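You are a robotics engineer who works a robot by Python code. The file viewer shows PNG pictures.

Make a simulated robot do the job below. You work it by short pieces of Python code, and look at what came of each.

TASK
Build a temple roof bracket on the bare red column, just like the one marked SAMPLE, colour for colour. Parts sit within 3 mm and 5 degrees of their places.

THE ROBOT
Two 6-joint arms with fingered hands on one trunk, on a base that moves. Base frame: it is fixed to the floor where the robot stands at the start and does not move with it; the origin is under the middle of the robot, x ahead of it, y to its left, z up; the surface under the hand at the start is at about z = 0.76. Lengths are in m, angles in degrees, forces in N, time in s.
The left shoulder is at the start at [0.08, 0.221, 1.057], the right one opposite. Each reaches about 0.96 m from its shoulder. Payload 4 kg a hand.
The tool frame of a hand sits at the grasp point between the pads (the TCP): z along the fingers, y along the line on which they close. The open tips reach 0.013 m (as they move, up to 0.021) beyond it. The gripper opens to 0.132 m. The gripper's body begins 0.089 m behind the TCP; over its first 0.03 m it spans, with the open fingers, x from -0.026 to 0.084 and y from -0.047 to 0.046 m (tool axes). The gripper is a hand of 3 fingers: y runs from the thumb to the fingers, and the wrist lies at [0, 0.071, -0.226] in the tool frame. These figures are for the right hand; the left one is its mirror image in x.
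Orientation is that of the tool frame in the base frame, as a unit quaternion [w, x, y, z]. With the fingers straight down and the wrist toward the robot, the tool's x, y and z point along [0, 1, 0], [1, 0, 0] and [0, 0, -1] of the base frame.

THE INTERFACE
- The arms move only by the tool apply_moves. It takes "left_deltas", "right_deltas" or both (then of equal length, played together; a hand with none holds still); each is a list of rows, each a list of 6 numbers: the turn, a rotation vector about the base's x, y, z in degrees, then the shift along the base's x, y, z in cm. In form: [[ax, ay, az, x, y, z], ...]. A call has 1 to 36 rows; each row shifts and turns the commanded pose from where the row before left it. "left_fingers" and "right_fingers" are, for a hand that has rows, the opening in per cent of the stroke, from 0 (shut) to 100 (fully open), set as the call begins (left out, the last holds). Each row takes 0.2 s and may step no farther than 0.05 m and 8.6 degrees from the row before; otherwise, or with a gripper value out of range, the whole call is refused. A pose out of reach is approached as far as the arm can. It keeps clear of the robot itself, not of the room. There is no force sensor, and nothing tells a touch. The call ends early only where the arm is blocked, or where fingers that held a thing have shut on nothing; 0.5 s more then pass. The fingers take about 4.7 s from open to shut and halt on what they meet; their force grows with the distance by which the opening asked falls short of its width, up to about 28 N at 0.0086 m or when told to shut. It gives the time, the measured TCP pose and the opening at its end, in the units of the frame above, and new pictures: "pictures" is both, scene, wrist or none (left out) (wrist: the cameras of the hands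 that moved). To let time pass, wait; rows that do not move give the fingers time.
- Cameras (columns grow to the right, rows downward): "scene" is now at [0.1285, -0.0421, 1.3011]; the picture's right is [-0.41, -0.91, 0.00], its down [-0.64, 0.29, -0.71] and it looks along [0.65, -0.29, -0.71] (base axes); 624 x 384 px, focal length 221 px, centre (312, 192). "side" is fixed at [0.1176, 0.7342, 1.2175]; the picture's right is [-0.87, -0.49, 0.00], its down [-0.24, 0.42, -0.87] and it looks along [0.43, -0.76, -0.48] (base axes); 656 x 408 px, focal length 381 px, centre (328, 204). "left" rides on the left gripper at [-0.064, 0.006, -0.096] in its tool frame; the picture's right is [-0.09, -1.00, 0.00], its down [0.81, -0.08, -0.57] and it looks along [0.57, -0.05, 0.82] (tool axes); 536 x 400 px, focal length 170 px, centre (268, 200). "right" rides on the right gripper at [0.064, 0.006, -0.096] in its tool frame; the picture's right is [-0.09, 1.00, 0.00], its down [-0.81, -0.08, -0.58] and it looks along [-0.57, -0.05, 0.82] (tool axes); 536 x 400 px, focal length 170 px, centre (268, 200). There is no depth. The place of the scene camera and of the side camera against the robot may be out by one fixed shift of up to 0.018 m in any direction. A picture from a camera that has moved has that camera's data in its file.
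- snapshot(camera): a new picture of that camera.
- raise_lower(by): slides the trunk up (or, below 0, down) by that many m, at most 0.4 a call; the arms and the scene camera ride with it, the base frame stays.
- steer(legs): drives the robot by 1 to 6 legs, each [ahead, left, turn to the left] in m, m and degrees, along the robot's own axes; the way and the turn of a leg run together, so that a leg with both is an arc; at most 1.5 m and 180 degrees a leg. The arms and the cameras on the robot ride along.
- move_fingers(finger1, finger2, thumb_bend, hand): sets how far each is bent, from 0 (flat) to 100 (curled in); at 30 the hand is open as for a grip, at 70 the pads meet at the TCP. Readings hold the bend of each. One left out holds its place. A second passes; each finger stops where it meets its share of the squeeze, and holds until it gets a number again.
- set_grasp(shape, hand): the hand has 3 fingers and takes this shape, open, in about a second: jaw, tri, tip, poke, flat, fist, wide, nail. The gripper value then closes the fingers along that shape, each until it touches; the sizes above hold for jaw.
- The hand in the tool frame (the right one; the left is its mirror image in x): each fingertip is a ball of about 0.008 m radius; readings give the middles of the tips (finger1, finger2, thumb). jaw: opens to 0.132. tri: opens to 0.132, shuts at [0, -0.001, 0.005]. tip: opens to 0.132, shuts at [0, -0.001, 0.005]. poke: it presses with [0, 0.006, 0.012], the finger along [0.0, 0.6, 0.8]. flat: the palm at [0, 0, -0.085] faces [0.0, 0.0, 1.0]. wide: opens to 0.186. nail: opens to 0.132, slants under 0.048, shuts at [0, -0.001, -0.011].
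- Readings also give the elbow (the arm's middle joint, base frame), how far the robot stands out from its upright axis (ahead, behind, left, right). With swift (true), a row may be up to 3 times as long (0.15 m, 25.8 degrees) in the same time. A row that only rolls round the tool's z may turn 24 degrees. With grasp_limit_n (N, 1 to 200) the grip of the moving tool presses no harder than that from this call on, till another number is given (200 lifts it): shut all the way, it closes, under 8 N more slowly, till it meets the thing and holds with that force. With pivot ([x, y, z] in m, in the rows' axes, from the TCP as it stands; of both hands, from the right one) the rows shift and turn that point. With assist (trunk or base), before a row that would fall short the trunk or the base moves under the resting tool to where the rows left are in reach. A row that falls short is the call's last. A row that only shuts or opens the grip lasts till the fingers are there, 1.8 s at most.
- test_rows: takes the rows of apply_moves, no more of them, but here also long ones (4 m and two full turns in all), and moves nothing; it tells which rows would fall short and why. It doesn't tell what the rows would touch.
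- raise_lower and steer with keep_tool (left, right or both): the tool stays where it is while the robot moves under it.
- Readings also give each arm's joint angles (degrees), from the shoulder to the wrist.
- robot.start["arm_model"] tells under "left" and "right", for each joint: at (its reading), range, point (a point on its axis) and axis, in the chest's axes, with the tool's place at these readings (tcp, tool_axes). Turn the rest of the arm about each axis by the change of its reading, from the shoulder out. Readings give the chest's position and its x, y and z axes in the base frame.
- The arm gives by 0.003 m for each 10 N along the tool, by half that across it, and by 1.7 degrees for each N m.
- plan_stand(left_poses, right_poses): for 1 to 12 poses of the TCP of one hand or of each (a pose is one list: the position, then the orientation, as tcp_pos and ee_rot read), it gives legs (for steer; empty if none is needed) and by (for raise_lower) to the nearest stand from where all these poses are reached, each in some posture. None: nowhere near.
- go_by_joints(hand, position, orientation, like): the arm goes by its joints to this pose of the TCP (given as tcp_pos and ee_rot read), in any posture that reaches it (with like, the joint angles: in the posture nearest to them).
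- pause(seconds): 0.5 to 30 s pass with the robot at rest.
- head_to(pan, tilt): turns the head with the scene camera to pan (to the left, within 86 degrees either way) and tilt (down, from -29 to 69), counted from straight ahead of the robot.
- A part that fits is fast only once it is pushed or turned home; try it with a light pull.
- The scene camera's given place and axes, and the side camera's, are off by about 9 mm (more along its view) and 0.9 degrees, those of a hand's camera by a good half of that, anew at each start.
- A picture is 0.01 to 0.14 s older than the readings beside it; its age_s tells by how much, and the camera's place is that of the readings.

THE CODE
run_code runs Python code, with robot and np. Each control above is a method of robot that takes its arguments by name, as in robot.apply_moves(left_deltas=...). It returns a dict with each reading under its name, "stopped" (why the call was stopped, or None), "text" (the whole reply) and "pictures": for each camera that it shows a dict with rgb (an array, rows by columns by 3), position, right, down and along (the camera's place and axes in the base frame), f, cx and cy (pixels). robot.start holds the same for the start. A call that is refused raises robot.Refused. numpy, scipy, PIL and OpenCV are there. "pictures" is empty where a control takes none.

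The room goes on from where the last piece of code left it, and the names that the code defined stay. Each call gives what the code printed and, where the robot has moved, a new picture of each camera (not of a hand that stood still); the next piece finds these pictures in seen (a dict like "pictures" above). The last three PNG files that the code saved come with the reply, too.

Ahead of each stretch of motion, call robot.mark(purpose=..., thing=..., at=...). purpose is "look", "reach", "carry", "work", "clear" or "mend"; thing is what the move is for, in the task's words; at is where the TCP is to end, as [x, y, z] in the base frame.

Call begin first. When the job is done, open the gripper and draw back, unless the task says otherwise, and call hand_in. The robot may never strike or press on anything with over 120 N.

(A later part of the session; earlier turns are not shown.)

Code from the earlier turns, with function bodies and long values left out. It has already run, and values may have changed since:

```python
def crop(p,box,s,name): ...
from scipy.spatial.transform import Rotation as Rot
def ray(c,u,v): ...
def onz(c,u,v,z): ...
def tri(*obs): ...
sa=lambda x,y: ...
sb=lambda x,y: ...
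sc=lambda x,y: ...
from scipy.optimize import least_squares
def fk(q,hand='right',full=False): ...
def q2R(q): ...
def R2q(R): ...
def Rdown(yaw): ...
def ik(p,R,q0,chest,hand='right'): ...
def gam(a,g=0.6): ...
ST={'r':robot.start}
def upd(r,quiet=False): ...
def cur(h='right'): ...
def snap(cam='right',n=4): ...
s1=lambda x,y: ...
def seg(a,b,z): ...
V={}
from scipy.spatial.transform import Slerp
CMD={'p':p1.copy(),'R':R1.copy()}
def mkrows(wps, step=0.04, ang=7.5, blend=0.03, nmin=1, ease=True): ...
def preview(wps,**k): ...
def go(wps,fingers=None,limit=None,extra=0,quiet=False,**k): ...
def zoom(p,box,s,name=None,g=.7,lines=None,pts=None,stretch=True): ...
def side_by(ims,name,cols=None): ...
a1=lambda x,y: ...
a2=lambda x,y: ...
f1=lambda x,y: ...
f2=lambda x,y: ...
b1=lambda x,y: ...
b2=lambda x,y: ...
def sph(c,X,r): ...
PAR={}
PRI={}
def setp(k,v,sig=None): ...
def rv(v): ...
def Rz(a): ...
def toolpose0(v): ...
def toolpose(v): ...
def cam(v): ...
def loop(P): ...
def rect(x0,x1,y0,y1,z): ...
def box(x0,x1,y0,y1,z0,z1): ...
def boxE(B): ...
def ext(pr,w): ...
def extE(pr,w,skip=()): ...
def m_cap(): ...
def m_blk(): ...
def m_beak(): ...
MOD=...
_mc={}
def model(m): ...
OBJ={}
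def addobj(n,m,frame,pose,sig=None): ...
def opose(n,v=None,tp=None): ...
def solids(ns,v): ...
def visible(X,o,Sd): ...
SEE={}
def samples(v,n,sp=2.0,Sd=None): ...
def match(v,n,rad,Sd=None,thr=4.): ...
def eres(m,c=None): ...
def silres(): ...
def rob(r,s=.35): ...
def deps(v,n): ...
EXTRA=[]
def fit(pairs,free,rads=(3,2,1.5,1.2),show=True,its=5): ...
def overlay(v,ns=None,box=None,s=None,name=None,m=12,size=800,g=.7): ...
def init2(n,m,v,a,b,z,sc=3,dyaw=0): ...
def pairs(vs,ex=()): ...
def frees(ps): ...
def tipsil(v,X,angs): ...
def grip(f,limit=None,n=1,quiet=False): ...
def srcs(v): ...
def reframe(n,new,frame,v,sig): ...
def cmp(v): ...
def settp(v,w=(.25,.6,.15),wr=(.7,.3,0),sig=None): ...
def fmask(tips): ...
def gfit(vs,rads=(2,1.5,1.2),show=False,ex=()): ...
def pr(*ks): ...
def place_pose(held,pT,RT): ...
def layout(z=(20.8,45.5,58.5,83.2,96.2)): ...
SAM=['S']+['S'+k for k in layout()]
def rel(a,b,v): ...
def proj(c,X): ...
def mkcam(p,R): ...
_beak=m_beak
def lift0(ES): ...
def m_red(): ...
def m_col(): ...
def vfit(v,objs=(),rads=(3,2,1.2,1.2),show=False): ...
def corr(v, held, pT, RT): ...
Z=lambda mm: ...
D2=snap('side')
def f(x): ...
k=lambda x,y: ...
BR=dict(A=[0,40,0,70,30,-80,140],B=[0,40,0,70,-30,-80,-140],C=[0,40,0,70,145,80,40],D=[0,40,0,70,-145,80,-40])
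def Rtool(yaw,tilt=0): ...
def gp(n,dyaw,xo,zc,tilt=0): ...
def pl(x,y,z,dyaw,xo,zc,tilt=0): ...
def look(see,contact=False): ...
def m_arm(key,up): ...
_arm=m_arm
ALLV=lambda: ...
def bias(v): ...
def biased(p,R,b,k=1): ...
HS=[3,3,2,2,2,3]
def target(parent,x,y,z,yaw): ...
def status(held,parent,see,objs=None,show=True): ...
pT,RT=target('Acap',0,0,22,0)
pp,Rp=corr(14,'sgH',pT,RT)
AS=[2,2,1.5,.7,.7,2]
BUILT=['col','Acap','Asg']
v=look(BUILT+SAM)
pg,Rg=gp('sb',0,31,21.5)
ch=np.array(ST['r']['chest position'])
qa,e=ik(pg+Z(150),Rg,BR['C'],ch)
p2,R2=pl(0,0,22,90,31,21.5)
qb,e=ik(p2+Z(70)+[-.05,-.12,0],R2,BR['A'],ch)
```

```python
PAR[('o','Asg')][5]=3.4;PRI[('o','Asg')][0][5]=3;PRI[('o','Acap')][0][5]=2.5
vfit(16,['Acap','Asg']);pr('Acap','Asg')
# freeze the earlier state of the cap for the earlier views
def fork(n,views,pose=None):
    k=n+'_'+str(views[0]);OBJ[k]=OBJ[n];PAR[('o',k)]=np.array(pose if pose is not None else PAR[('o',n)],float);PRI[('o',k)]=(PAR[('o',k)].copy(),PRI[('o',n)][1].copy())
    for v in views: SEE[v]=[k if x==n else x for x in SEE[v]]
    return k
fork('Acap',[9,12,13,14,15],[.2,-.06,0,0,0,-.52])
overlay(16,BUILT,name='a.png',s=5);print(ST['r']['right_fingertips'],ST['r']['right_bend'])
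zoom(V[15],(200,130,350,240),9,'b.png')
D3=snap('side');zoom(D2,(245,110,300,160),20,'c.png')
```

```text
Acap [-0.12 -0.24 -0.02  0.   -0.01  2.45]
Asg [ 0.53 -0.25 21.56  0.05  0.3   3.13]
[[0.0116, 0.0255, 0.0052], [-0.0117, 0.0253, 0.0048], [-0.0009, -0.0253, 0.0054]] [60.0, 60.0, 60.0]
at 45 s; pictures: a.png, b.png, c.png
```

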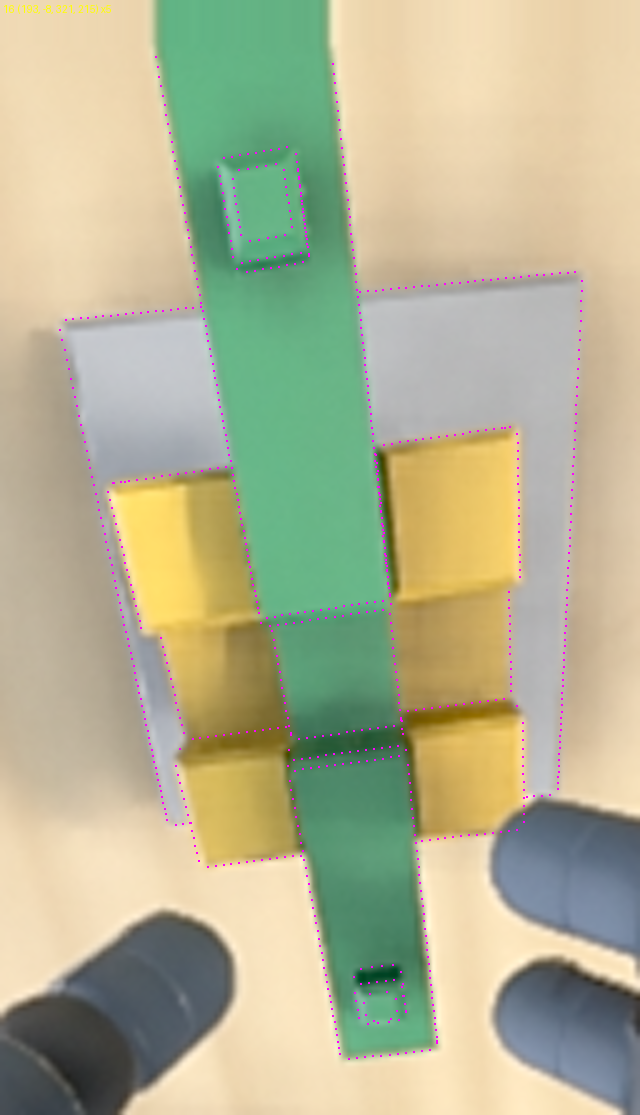

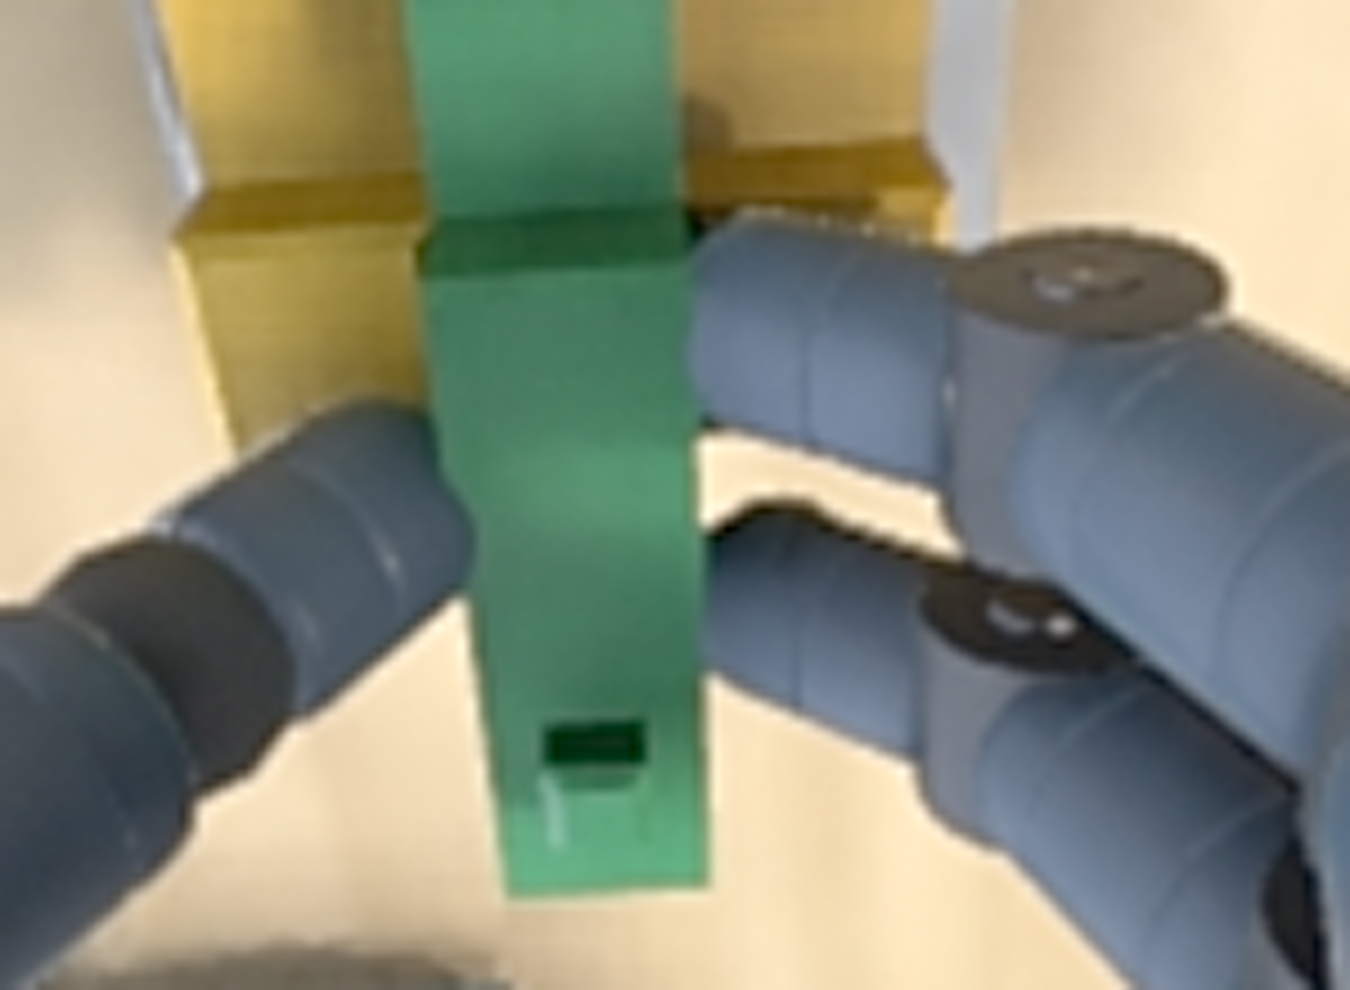

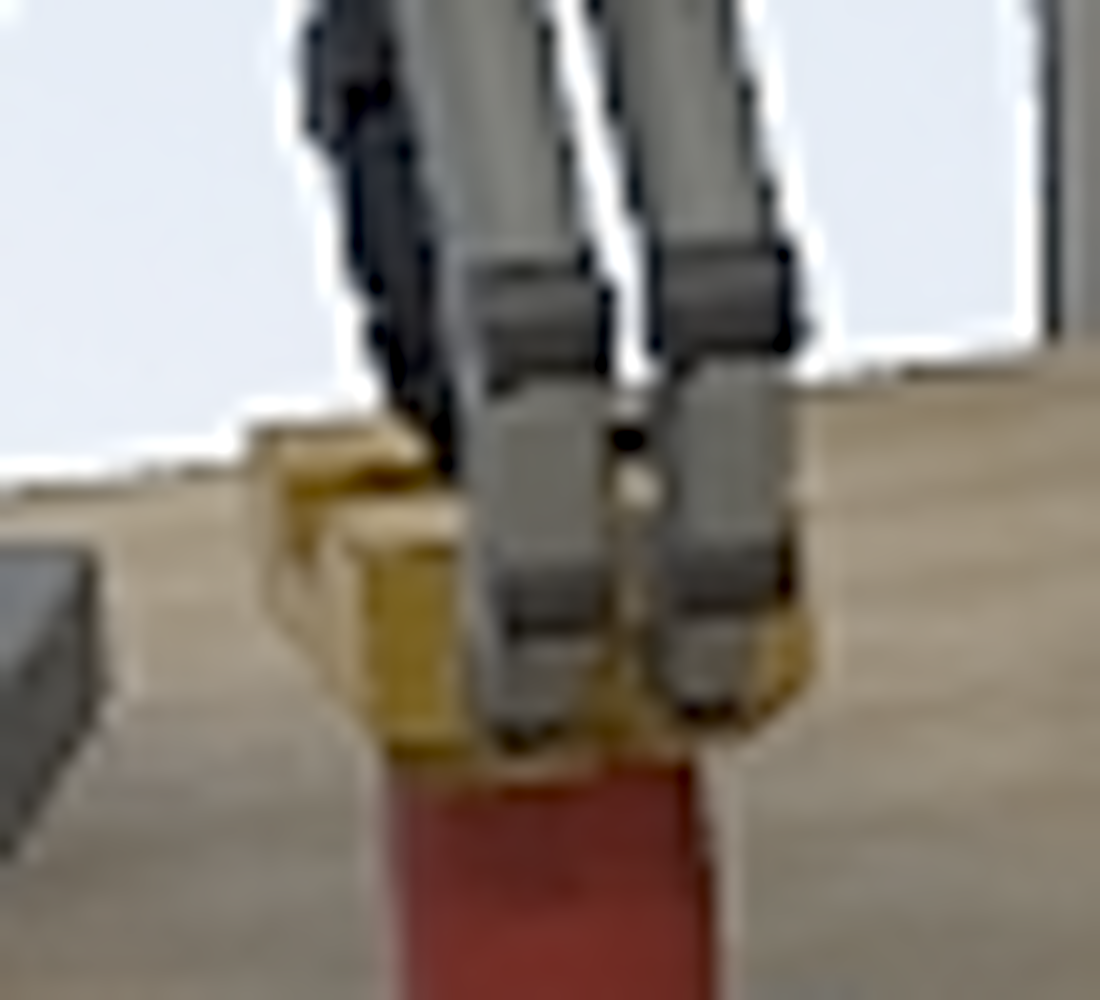

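```python
TRAY=['sb','lb','w1','w2','w3','w4','w5','w6','red','lg']
pg,Rg=gp('sb',0,46,21)
robot.mark(purpose='reach',thing='short blue arm',at=list(pg))
go([(pg+Z(135)+[.04,.12,0],Rg),(pg+Z(28),Rg)],step=.048,blend=.06)
v=look(TRAY);vfit(v);cmp(v);gfit(ALLV(),rads=(1.5,1.2));pr('he','tz','sb','short','peg','col');print(bias(v))
overlay(v,box=(0,0,536,400),s=3,name='a.png')
```

```text
t 49.0 stopped None tcp [0.5998, -0.3181, 0.819] rot [-0.001, -0.464, 0.886, 0.001] open 0.0326 q [7.1, 12.9, 0.0, 88.7, 161.1, 66.2, 29.8] chest [0.0047, 0.0006, 1.3719]
   err mm [ 1.  -0.7  0.5] deg [0.05 0.15 0.34]
view 17
17 src-fit (cam,read,cmd) [ 0.72  0.07 -0.17 -0.07 -0.03 -0.06] [ 0.3  -0.16 -0.03 -0.01 -0.06  0.  ] [-0.68  0.57 -0.54 -0.06 -0.22 -0.34]
he [-7.17  0.6   1.28 -0.12 -0.28  0.51]
tz [764.82]
sb [ 572.45 -355.03    0.     -0.     -0.   -125.08]
short [65.14 50.39]
peg [4.12 5.4  1.37 1.24]
col [ 700.91   -0.29  856.76    0.     -0.   -126.83]
(array([-0.0008,  0.0006, -0.0005]), array([-0.0003, -0.0035, -0.0055]))
at 49 s; pictures: scene, right, side, a.png
```

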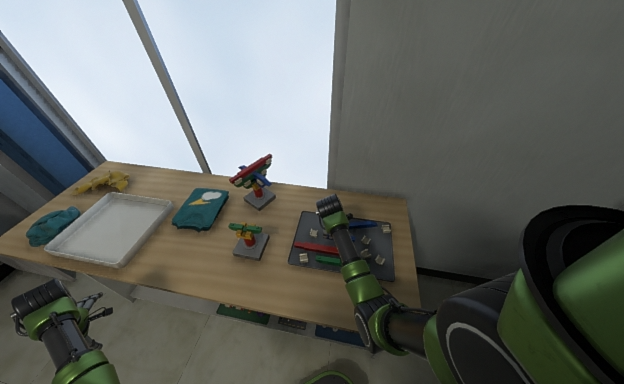

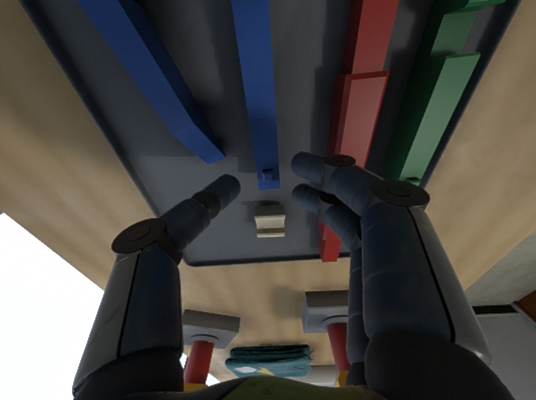

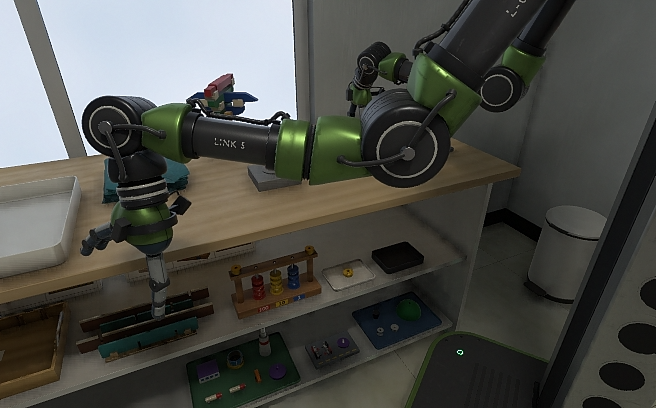

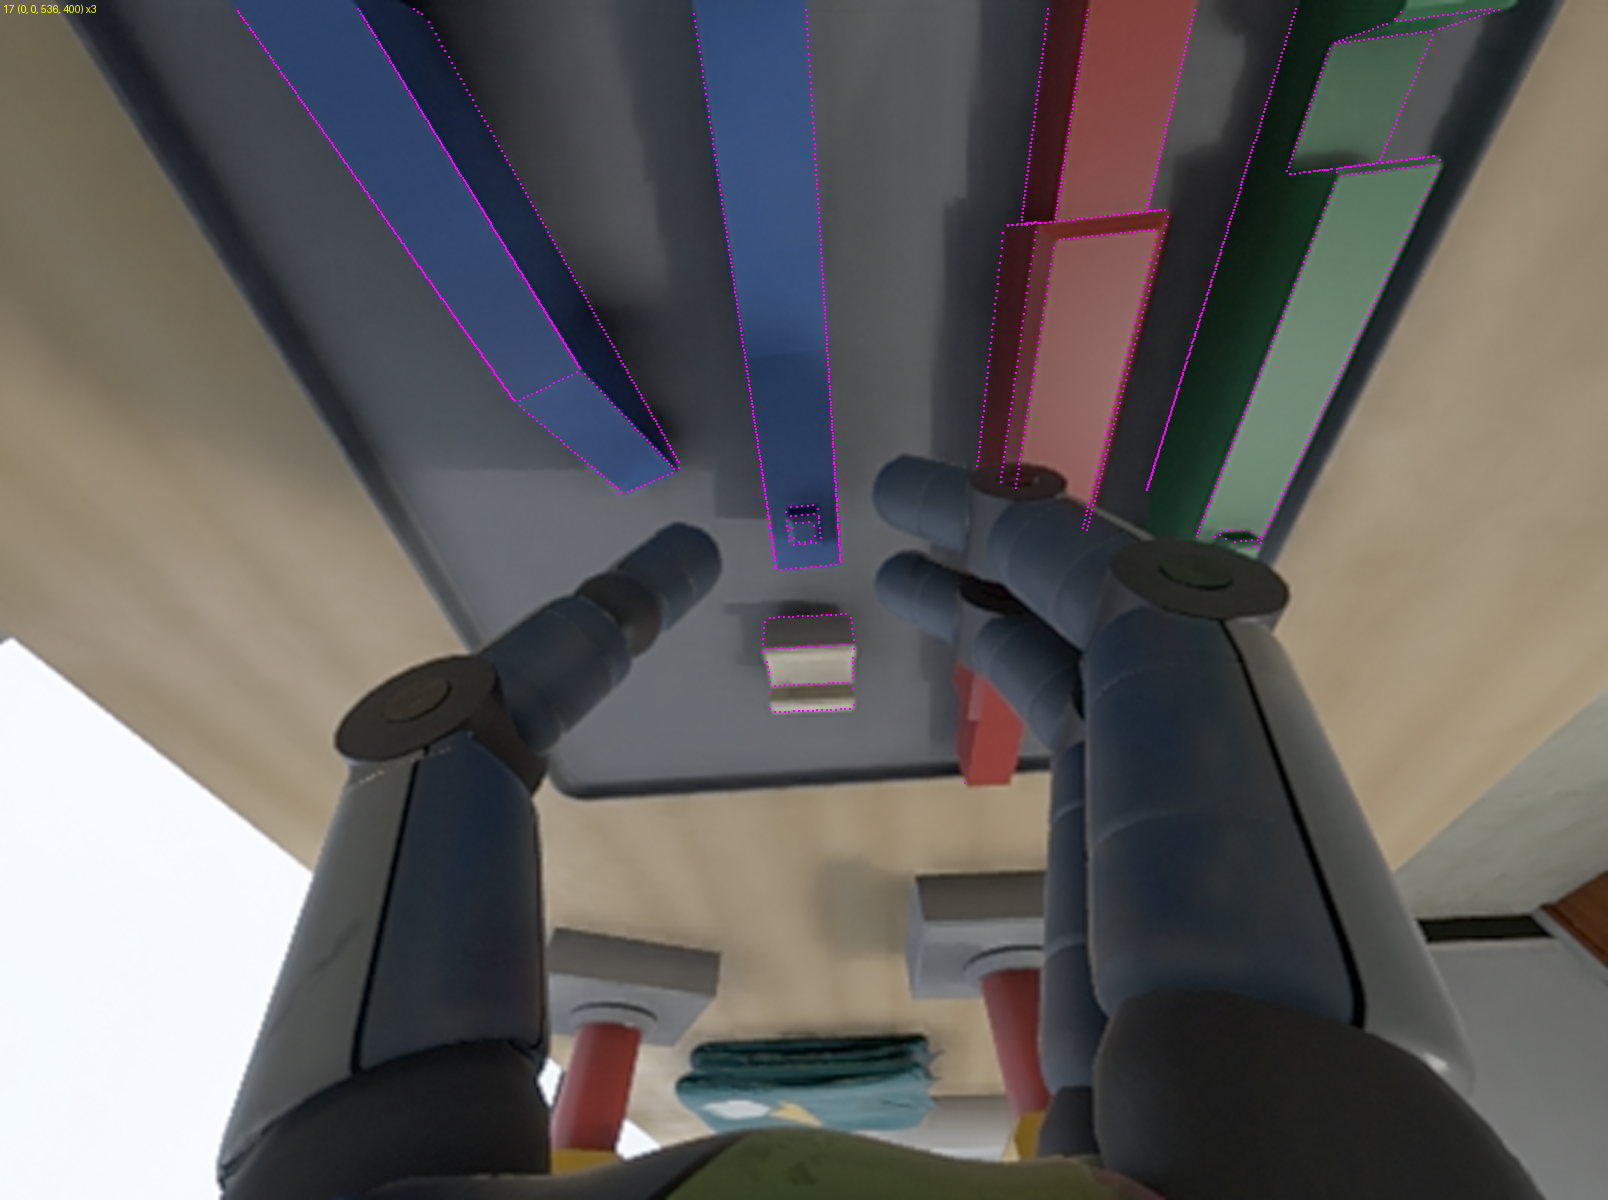

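```python
pg,Rg=gp('sb',0,46,20.5)
go([(pg,Rg)],step=.02)
v=look(TRAY);vfit(v);reframe('sb','sbH','hand',v,HS);pr('sbH');TRAY.remove('sb')
grip(0,10)
v=look(TRAY+['sbH']);vfit(v,['sbH']);pr('sbH')
def ikpos(p,qw,q0,chest):
    def f(x):
        return (fk([x[0],x[1],0,x[2],*qw])[0]+chest-p)*1000
    s=least_squares(f,[q0[0],q0[1],q0[3]],bounds=([-107,-66,2],[107,124,147]));return np.array([s.x[0],s.x[1],0,s.x[2],*qw]),np.linalg.norm(s.fun)
def swing(pre,ctrl,pE,RE,branch,post=(),step=.045,ang=8.3):
    # pre: straight lift; then a Bezier way with the wrist joints running evenly to the other posture; post: straight ways
    c=np.array(ST['r']['chest position']);p0=CMD['p']+pre;R0=CMD['R']
    qa,e1=ik(p0,R0,ST['r']['right_joint angles'],c);qb,e2=ik(pE,RE,BR[branch],c);print('ends',np.round(qa),round(e1,1),np.round(qb),round(e2,1))
    P_=[CMD['p']+pre*s for s in np.linspace(0,1,15)[:-1]];R_=[R0]*14;B=np.array([p0,*ctrl,pE]);q=qa
    from math import comb
    n=len(B)-1
    for i,s in enumerate(np.linspace(0,1,61)):
        p=sum(comb(n,k)*s**k*(1-s)**(n-k)*B[k] for k in range(n+1));q,e=ikpos(p,(qa+(qb-qa)*s)[4:],q,c);_,R,pts=fk(q,full=True)
        P_.append(p);R_.append(R0 if i==0 else RE if i==60 else R)
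        if i%6==0: print(np.round(p,3),np.round(q),round(e,1),'x',np.round(R[:,0],2),'z',np.round(R[:,2],2),'elbow',np.round(pts[3]+c,2),'wrist',np.round(pts[5]+c,2))
    for p in post:
        a=P_[-1];P_+=[a+(p-a)*s for s in np.linspace(0,1,15)[1:]];R_+=[RE]*14
    P_=np.array(P_);RR=Rot.from_matrix(np.array(R_));L=np.maximum(np.linalg.norm(np.diff(P_,axis=0),axis=1)/step,np.degrees((RR[1:]*RR[:-1].inv()).magnitude())/ang)+1e-9
    T=np.r_[0,np.cumsum(L)];sl=Slerp(T,RR);n=1
    while True:
        w=np.array([min(1,(i+1)/2.5,(n-i)/2.5) for i in range(n)])
        if w.sum()>=T[-1]: break
        n+=1
    ts=np.r_[0,np.cumsum(w)/w.sum()*T[-1]].clip(0,T[-1]);pos=lambda t:np.array([np.interp(t,T,P_[:,k]) for k in range(3)])
    rows=[[float(x) for x in(*np.degrees((sl(b)*sl(a).inv()).as_rotvec()),*((pos(b)-pos(a))*100))] for a,b in zip(ts[:-1],ts[1:])]
    print(len(rows),robot.test_rows(right_deltas=rows)['text'] if len(rows)<=36 else 'too long')
    return rows,P_[-1],RE
def play(plan,fingers=None):
    rows,p,R=plan;kw={} if fingers is None else dict(right_fingers=float(fingers))
    r=upd(robot.apply_moves(right_deltas=rows,**kw))
    if r['stopped']:
        CMD['p'],CMD['R']=cur();print(r['text']);raise RuntimeError('stopped')
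    CMD['p'],CMD['R']=p,R;a,b=cur();print('   err',np.round((a-p)*1000,1),np.round(np.degrees(Rot.from_matrix(b@R.T).as_rotvec()),2))
pT,RT=target('col',.2,-.25,22,92.6);pp,Rp=place_pose('sbH',pT,RT);print(pp)
plan=swing(Z(50),[CMD['p']+Z(200),pp+Z(130)],pp+Z(50),Rp,'A',[pp+Z(34)])
```

```text
t 50.0 stopped None tcp [0.6004, -0.317, 0.7908] rot [-0.002, -0.464, 0.886, 0.001] open 0.0326 q [7.1, 12.6, 0.0, 84.4, 160.3, 61.9, 31.5] chest [0.0047, 0.0006, 1.3719]
   err mm [1.5 0.4 0.9] deg [-0.    0.26  0.36]
view 18
sbH [ 45.83  -0.83 -26.16   0.24   0.14  -0.34]
t 51.5 stopped None tcp [0.6004, -0.317, 0.7905] rot [-0.001, -0.464, 0.886, 0.001] open 0.014 q [7.1, 12.6, 0.0, 84.4, 160.3, 61.9, 31.5] chest [0.0047, 0.0005, 1.3719]
   tips [[0.0127, 0.0162, 0.0051], [-0.012, 0.0158, 0.0053], [-0.0004, -0.0144, 0.0038]] [65.0, 65.0, 67.0]
view 19
sbH [ 45.87  -0.68 -25.24   2.37   0.22  -0.59]
[0.6633 0.0266 0.9038]
ends [  7.  13.   0.  91. 161.  69.  29.] 0.0 [-20.  36.   0.  76.  22. -81. 146.] 0.0
[ 0.599 -0.317  0.84 ] [  7.  13.   0.  91. 161.  69.  29.] 0.0 x [-0.57 -0.82 -0.  ] z [ 0.  0. -1.] elbow [ 0.2  -0.24  1.02] wrist [ 0.54 -0.28  1.07]
[ 0.601 -0.308  0.882] [  2.   2.   0. 105. 147.  54.  41.] 0.0 x [-0.56 -0.82 -0.07] z [ 0.34 -0.15 -0.93] elbow [ 0.13 -0.22  1.  ] wrist [ 0.47 -0.23  1.07]
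[ 0.606 -0.282  0.917] [ -2.  -5.   0. 111. 133.  39.  52.] 0.0 x [-0.45 -0.88 -0.11] z [ 0.59 -0.2  -0.78] elbow [ 0.09 -0.22  1.  ] wrist [ 0.43 -0.21  1.05]
[ 0.613 -0.243  0.946] [ -5.  -9.   0. 112. 119.  24.  64.] 0.0 x [-0.27 -0.96 -0.1 ] z [ 0.76 -0.15 -0.63] elbow [ 0.06 -0.22  1.  ] wrist [ 0.4  -0.19  1.03]
[ 0.622 -0.196  0.968] [ -6. -11.   0. 111. 105.   9.  76.] 0.0 x [-0.05 -1.   -0.05] z [ 0.85 -0.02 -0.52] elbow [ 0.05 -0.22  1.  ] wrist [ 0.39 -0.19  1.03]
[ 0.631 -0.145  0.983] [ -6.  -9.   0. 110.  91.  -6.  87.] 0.0 x [ 0.19 -0.98  0.04] z [ 0.87  0.15 -0.47] elbow [ 0.06 -0.22  1.  ] wrist [ 0.4  -0.19  1.03]
[ 0.641 -0.094  0.991] [ -6.  -5.   0. 109.  77. -21.  99.] 0.0 x [ 0.42 -0.9   0.13] z [ 0.81  0.3  -0.5 ] elbow [ 0.09 -0.22  1.  ] wrist [ 0.43 -0.19  1.05]
[ 0.649 -0.048  0.993] [ -7.   2.   0. 107.  63. -36. 111.] 0.0 x [ 0.61 -0.77  0.2 ] z [ 0.69  0.39 -0.61] elbow [ 0.13 -0.21  1.  ] wrist [ 0.47 -0.17  1.08]
[ 0.657 -0.009  0.987] [-11.  11.   0. 103.  49. -51. 122.] 0.0 x [ 0.75 -0.63  0.21] z [ 0.53  0.37 -0.77] elbow [ 0.19 -0.2   1.01] wrist [ 0.51 -0.14  1.12]
[0.661 0.017 0.974] [-15.  21.   0.  96.  35. -66. 134.] 0.0 x [ 0.83 -0.54  0.15] z [ 0.31  0.23 -0.92] elbow [ 0.25 -0.18  1.04] wrist [ 0.56 -0.09  1.16]
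[0.663 0.027 0.954] [-20.  36.   0.  76.  22. -81. 146.] 0.0 x [ 0.83 -0.55  0.  ] z [-0.02 -0.04 -1.  ] elbow [ 0.32 -0.14  1.09] wrist [ 0.63 -0.02  1.18]
25 every row is in reach
right fingertips at the last pose, as now bent (base frame): [[0.663, 0.005, 0.934], [0.644, 0.019, 0.934], [0.67, 0.038, 0.933]]
at 52 s; pictures: scene, right, side
```

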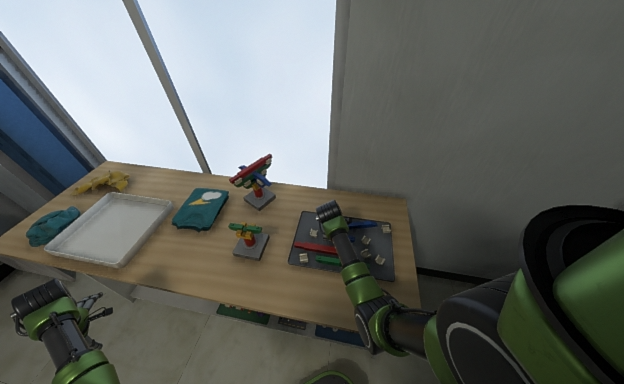

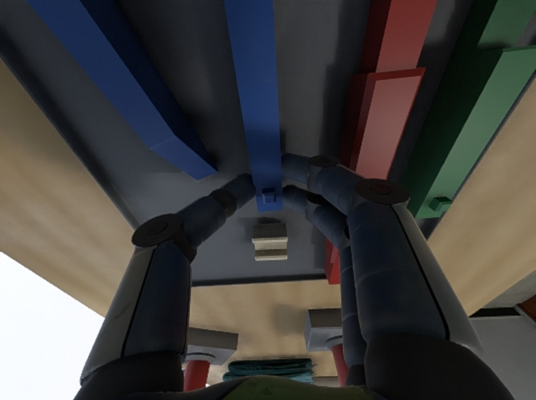

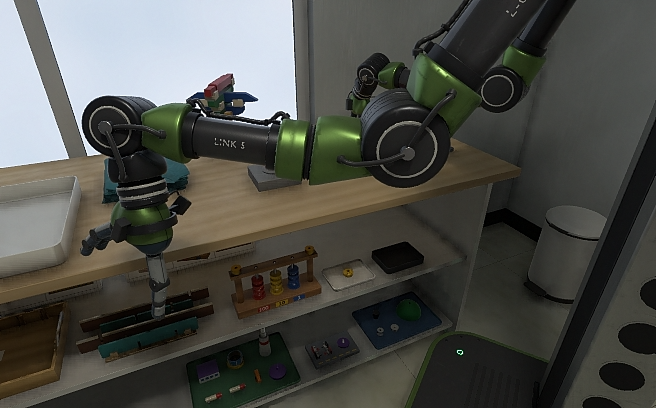

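```python
robot.mark(purpose='carry',thing='short blue arm',at=list(pp))
play(plan)
fork('sbH',[19])
v=status('sbH','col',BUILT+SAM);cmp(v)
overlay(v,box=(0,0,536,400),s=3,name='a.png')
```

```text
t 54.8 stopped None tcp [0.6261, -0.1676, 0.9792] rot [-0.373, 0.636, -0.582, 0.345] open 0.014 q [-6.0, -10.0, 0.0, 111.6, 111.7, 1.1, 67.9] chest [0.0024, 0.0012, 1.3713]
   err [ -37.2 -194.2   41.4] [ 33.26 -56.27 -45.7 ]
view 20
rel [196.31  88.35 108.07  63.27   1.12  41.68] inhand [ 44.19  -0.88 -27.75   2.22   1.18  -0.81] bias [ 36.8 194.8 -41. ] [-33.11  56.38  45.78]
20 src-fit (cam,read,cmd) [-0.38  0.2   0.25 -0.01  0.03 -0.03] [-0.42  0.63  0.44  0.09  0.03  0.16] [ 36.77 194.82 -40.97 -33.11  56.38  45.78]
at 55 s; pictures: scene, right, side, a.png
```

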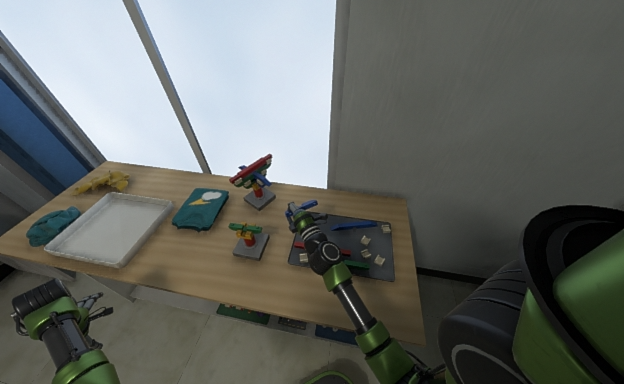

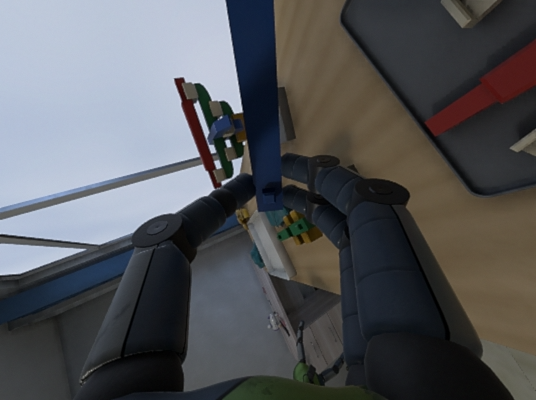

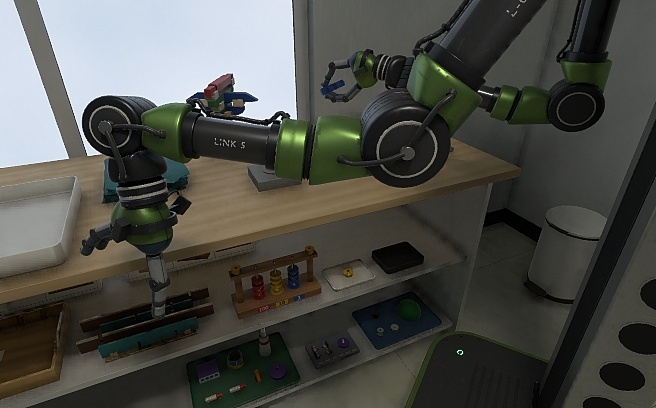

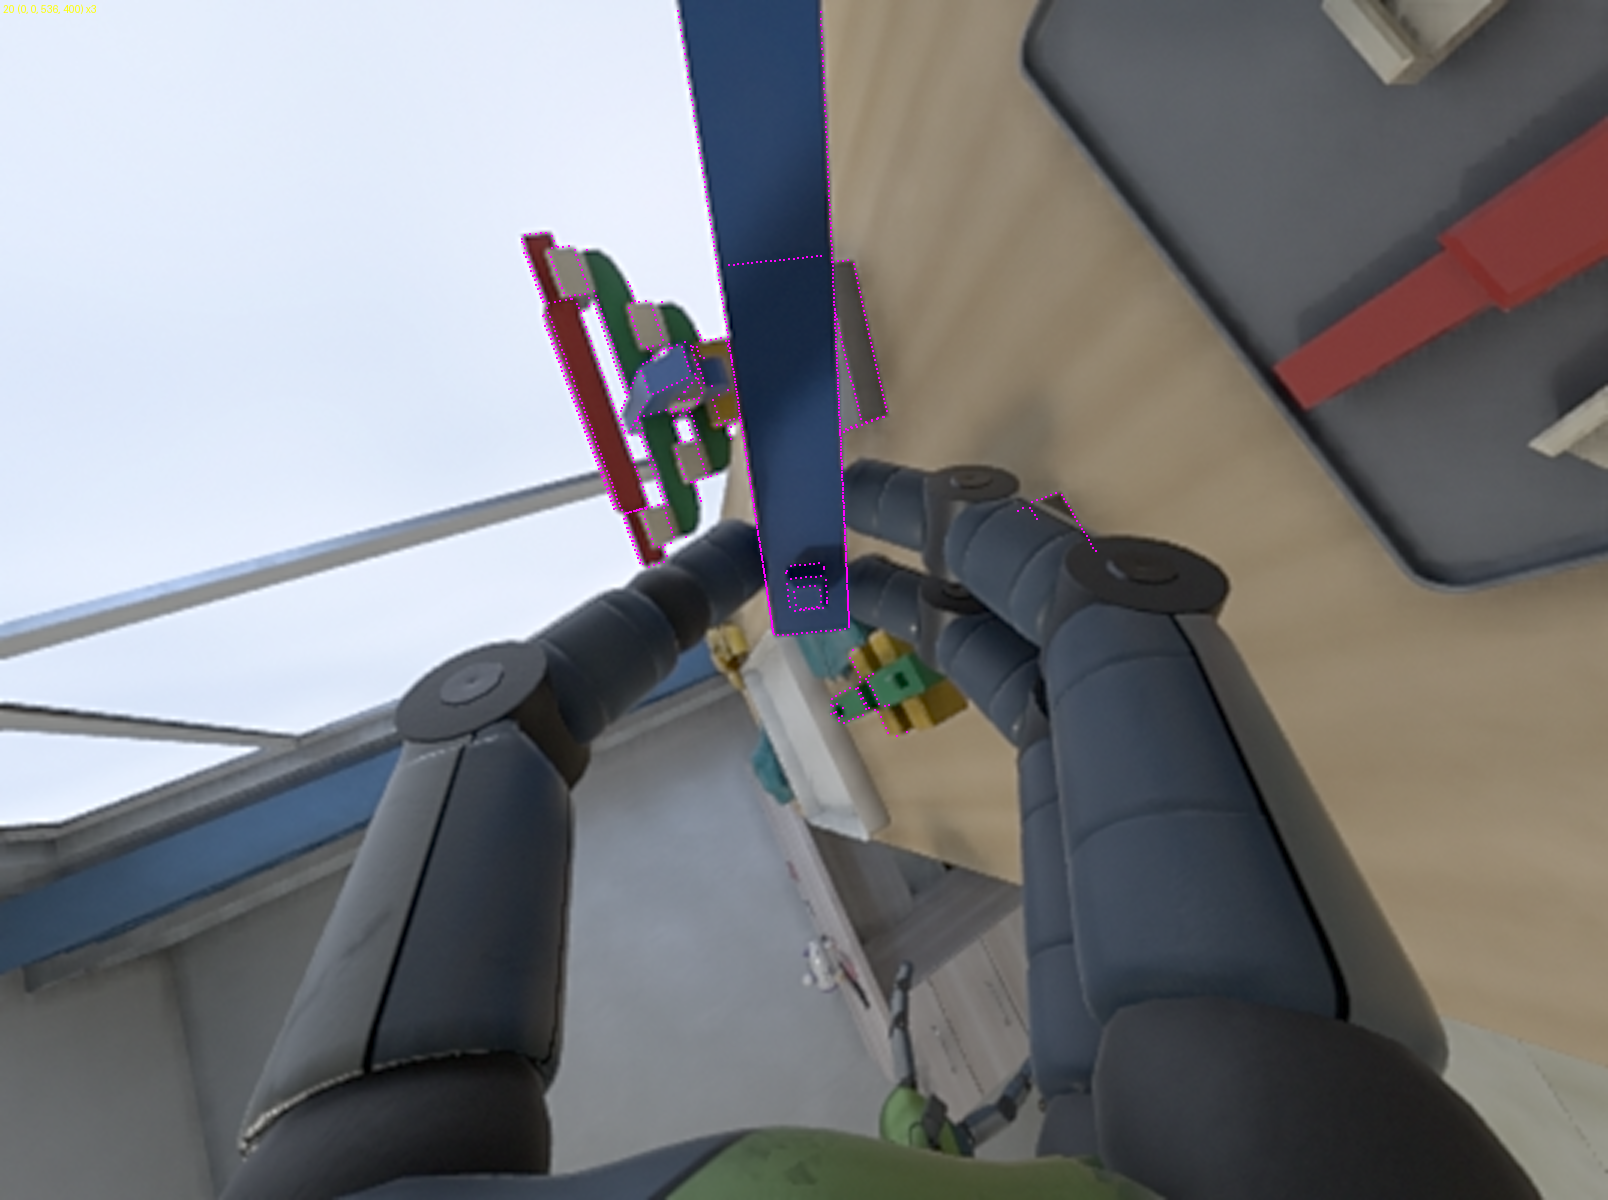

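```python
print(ST['r']['text'])
def m_sb():
    E,Sd=lift0(_arm('short',0));w,H,n,hn=PAR['arm'][:4];return E,Sd+[box(-n-20,n+20,-w,w,hn,H)]
def m_lb():
    E,Sd=lift0(_beak());w,H,n,hn=PAR['arm'][:4];return E,Sd+[box(-n-20,n+20,-w,w,hn,H)]
MOD.update(sb=m_sb,lb=m_lb);_mc.clear()
PAR[('o','sbH')][:]=PAR[('o','sbH_19')];SEE[20]+=['red','w1','w2'];vfit(20,['sbH'],rads=(2,1.5,1.2),show=True)
CMD['p'],CMD['R']=cur()
plan=swing(Z(0),[CMD['p']+[.01,.06,.02],pp+Z(100)],pp+Z(50),Rp,'A',[pp+Z(34)])
zoom(V[20],(165,65,260,200),8,'a.png')
```

```text
t: 54.8
left_tcp_pos: [0.5979, 0.5061, 0.8275]
left_ee_rot: [0.104, 0.686, 0.685, 0.223]
left_opening: 0.132
left_shape: jaw
left_bend: [30.0, 30.0, 30.0]
left_fingertips: [[-0.012, 0.0739, 0.0054], [0.0118, 0.0744, 0.0056], [-0.0005, -0.075, 0.004]]
left_joint angles: [27.1, 25.0, 0.0, 73.0, -14.3, -105.6, -26.8]
left_elbow: [0.2546, 0.3108, 1.048]
right_tcp_pos: [0.6261, -0.1676, 0.9792]
right_ee_rot: [-0.373, 0.636, -0.582, 0.345]
right_opening: 0.014
right_shape: jaw
right_bend: [65.0, 65.0, 67.0]
right_fingertips: [[0.0127, 0.0162, 0.0051], [-0.012, 0.0158, 0.0053], [-0.0004, -0.0144, 0.0038]]
right_joint angles: [-6.0, -10.0, 0.0, 111.6, 111.7, 1.1, 67.9]
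right_elbow: [0.0528, -0.2233, 0.9968]
right hand out of reach, approached as far as the arm can: row 12 (row 12: the arm can't take that pose from this posture; short by 0.004 m and 1.0 degrees)
right joints allow a turn about the tool's z of: [0.0, 0.0]
trunk travel left (down, up): [-0.624, 0.216]
robot x, y, heading: [0.0036, -0.0004, 0.1]
stands out: [0.679, 0.29, 0.532, 0.299]
chest position: [0.0024, 0.0012, 1.3713]
chest axes: [[1.0, 0.0, -0.0022], [0.0, 1.0, -0.0006], [0.0022, 0.0006, 1.0]]
head pan, tilt: [-24.3, 44.7]
('v', 20) [ 0.91 -0.43 -0.25 -0.04 -0.01  0.01] +- [0.1  0.15 0.18 0.04 0.03 0.03]
('o', 'sbH') [ 44.19  -0.88 -27.74   2.22   1.18  -0.81] +- [0.2  0.48 0.22 1.09 0.35 0.05]
20/sbH:315,0.10 20/col:13,0.23 20/Acap:10,0.38 20/Asg:31,0.34 20/S:59,0.15 20/Scap:18,0.30 20/Ssg:18,0.34 20/Ssb:9,0.17 20/Sb1:13,0.61 20/Sb2:12,0.51 20/Sb4:11,0.36 20/Slg:78,0.57 20/Slb:44,0.33 20/Sb5:18,0.30 20/Sb6:14,0.41 20/Sred:172,0.28 20/red:114,0.22 20/w1:60,0.15 20/w2:34,0.16
ends [ -6. -10.   0. 111. 119.   1.  61.] 0.0 [-20.  36.   0.  76.  22. -81. 146.] 0.0
[ 0.626 -0.168  0.979] [ -6. -10.   0. 111. 119.   1.  61.] 0.0 x [ 0.09 -1.    0.  ] z [ 0.87  0.07 -0.48] elbow [ 0.05 -0.22  1.  ] wrist [ 0.4  -0.19  1.03]
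[ 0.63  -0.148  0.985] [ -5.  -9.   0. 110. 109.  -7.  69.] 0.0 x [ 0.2  -0.98  0.05] z [ 0.88  0.15 -0.45] elbow [ 0.06 -0.22  1.  ] wrist [ 0.4  -0.19  1.02]
[ 0.634 -0.124  0.989] [ -4.  -7.   0. 109.  99. -15.  78.] 0.0 x [ 0.31 -0.94  0.11] z [ 0.86  0.24 -0.44] elbow [ 0.07 -0.22  0.99] wrist [ 0.41 -0.19  1.03]
[ 0.639 -0.099  0.992] [ -4.  -5.   0. 108.  89. -23.  86.] 0.0 x [ 0.43 -0.89  0.16] z [ 0.83  0.32 -0.46] elbow [ 0.09 -0.22  0.99] wrist [ 0.43 -0.2   1.04]
[ 0.644 -0.073  0.993] [ -4.  -1.   0. 107.  80. -32.  95.] 0.0 x [ 0.55 -0.81  0.2 ] z [ 0.76  0.39 -0.52] elbow [ 0.11 -0.22  1.  ] wrist [ 0.45 -0.19  1.05]
[ 0.648 -0.048  0.993] [ -6.   3.   0. 106.  70. -40. 103.] 0.0 x [ 0.65 -0.72  0.24] z [ 0.68  0.42 -0.59] elbow [ 0.14 -0.21  1.  ] wrist [ 0.47 -0.18  1.07]
[ 0.653 -0.024  0.99 ] [ -8.   8.   0. 104.  60. -48. 112.] 0.0 x [ 0.73 -0.63  0.24] z [ 0.59  0.42 -0.69] elbow [ 0.17 -0.21  1.01] wrist [ 0.5  -0.16  1.1 ]
[ 0.657 -0.004  0.985] [-10.  13.   0. 101.  51. -56. 120.] 0.0 x [ 0.8  -0.56  0.22] z [ 0.48  0.37 -0.79] elbow [ 0.2  -0.2   1.02] wrist [ 0.52 -0.14  1.12]
[0.66  0.012 0.978] [-13.  20.   0.  97.  41. -64. 129.] 0.0 x [ 0.84 -0.51  0.17] z [ 0.36  0.28 -0.89] elbow [ 0.24 -0.18  1.03] wrist [ 0.55 -0.11  1.15]
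[0.663 0.023 0.967] [-17.  27.   0.  89.  31. -72. 137.] 0.0 x [ 0.85 -0.51  0.1 ] z [ 0.2   0.14 -0.97] elbow [ 0.27 -0.16  1.05] wrist [ 0.58 -0.07  1.17]
[0.663 0.027 0.954] [-20.  36.   0.  76.  22. -81. 146.] 0.0 x [ 0.83 -0.55  0.  ] z [-0.02 -0.04 -1.  ] elbow [ 0.32 -0.14  1.09] wrist [ 0.63 -0.02  1.18]
15 every row is in reach
right fingertips at the last pose, as now bent (base frame): [[0.664, 0.004, 0.931], [0.644, 0.018, 0.931], [0.671, 0.037, 0.93]]
at 55 s; pictures: scene, side, a.png
```

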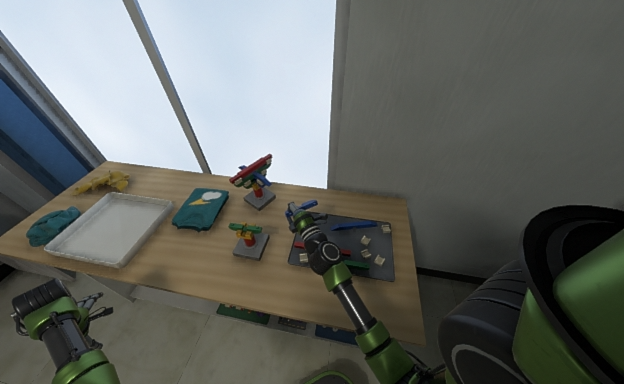

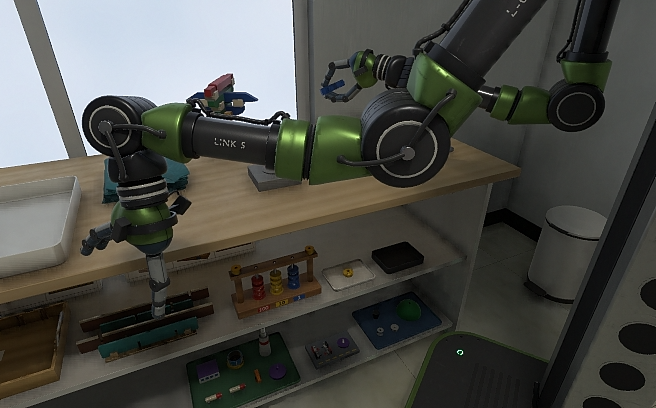

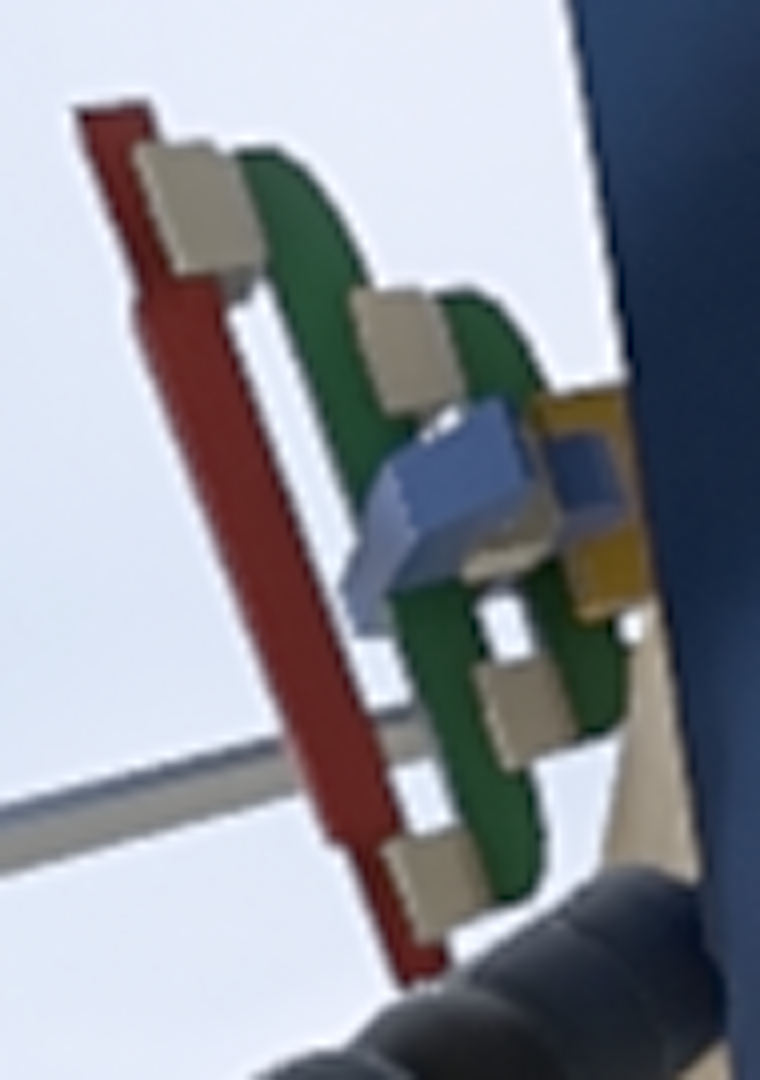

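```python
def play(plan,fingers=None):
    rows,p,R=plan;kw={} if fingers is None else dict(right_fingers=float(fingers))
    r=upd(robot.apply_moves(right_deltas=rows,**kw))
    if r['stopped'] or 'out of reach' in r['text']:
        CMD['p'],CMD['R']=cur();print(r['text']);raise RuntimeError('stopped')
    CMD['p'],CMD['R']=p,R;a,b=cur();print('   err',np.round((a-p)*1000,1),np.round(np.degrees(Rot.from_matrix(b@R.T).as_rotvec()),2))
SEE[20].remove('sbH')
def pin(n,pose0,sig=(.3,.7,.35)):
    # the gripped point of the part stays between the pads
    R0=Rz(pose0[5])@rv([pose0[3],pose0[4],0]);g=R0.T@(np.array([0,0,-4.6])-pose0[:3]);g[1]=0
    def f():
        o=PAR[('o',n)];return ((o[:3]+Rz(o[5])@rv([o[3],o[4],0])@g-[0,0,-4.6])/np.array(sig))[[0,2]]
    EXTRA.append((f,{('o',n)}));return f
pf=pin('sbH',np.array([45.83,-0.83,-26.0,0.24,0.14,-0.34]))
robot.mark(purpose='carry',thing='short blue arm',at=list(pp))
play(plan)
v=status('sbH','col',BUILT+SAM);cmp(v);print(pf())
overlay(v,box=(0,0,536,400),s=3,name='a.png')
```

```text
t 58.3 stopped None tcp [0.6631, 0.0251, 0.9371] rot [0.023, 0.957, -0.288, -0.005] open 0.0142 q [-19.7, 34.7, 0.0, 75.5, 21.5, -79.2, 145.0] chest [0.0046, 0.0014, 1.3713]
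   err [-0.2 -1.5 -0.7] [-0.28  0.17  0.14]
view 21
rel [ 2.52  0.17 53.45 -2.67  1.27 92.85] inhand [ 45.08  -0.73 -26.67   0.01   1.51  -0.28] bias [0.3 2.3 1.1] [ 0.28 -0.15  0.03]
21 src-fit (cam,read,cmd) [-0.63  1.76  1.77  0.06 -0.   -0.03] [ 0.07  0.81  0.46 -0.    0.01  0.17] [ 0.26  2.3   1.14  0.28 -0.15  0.03]
[-0.7601  1.1815]
at 58 s; pictures: scene, right, side, a.png
```

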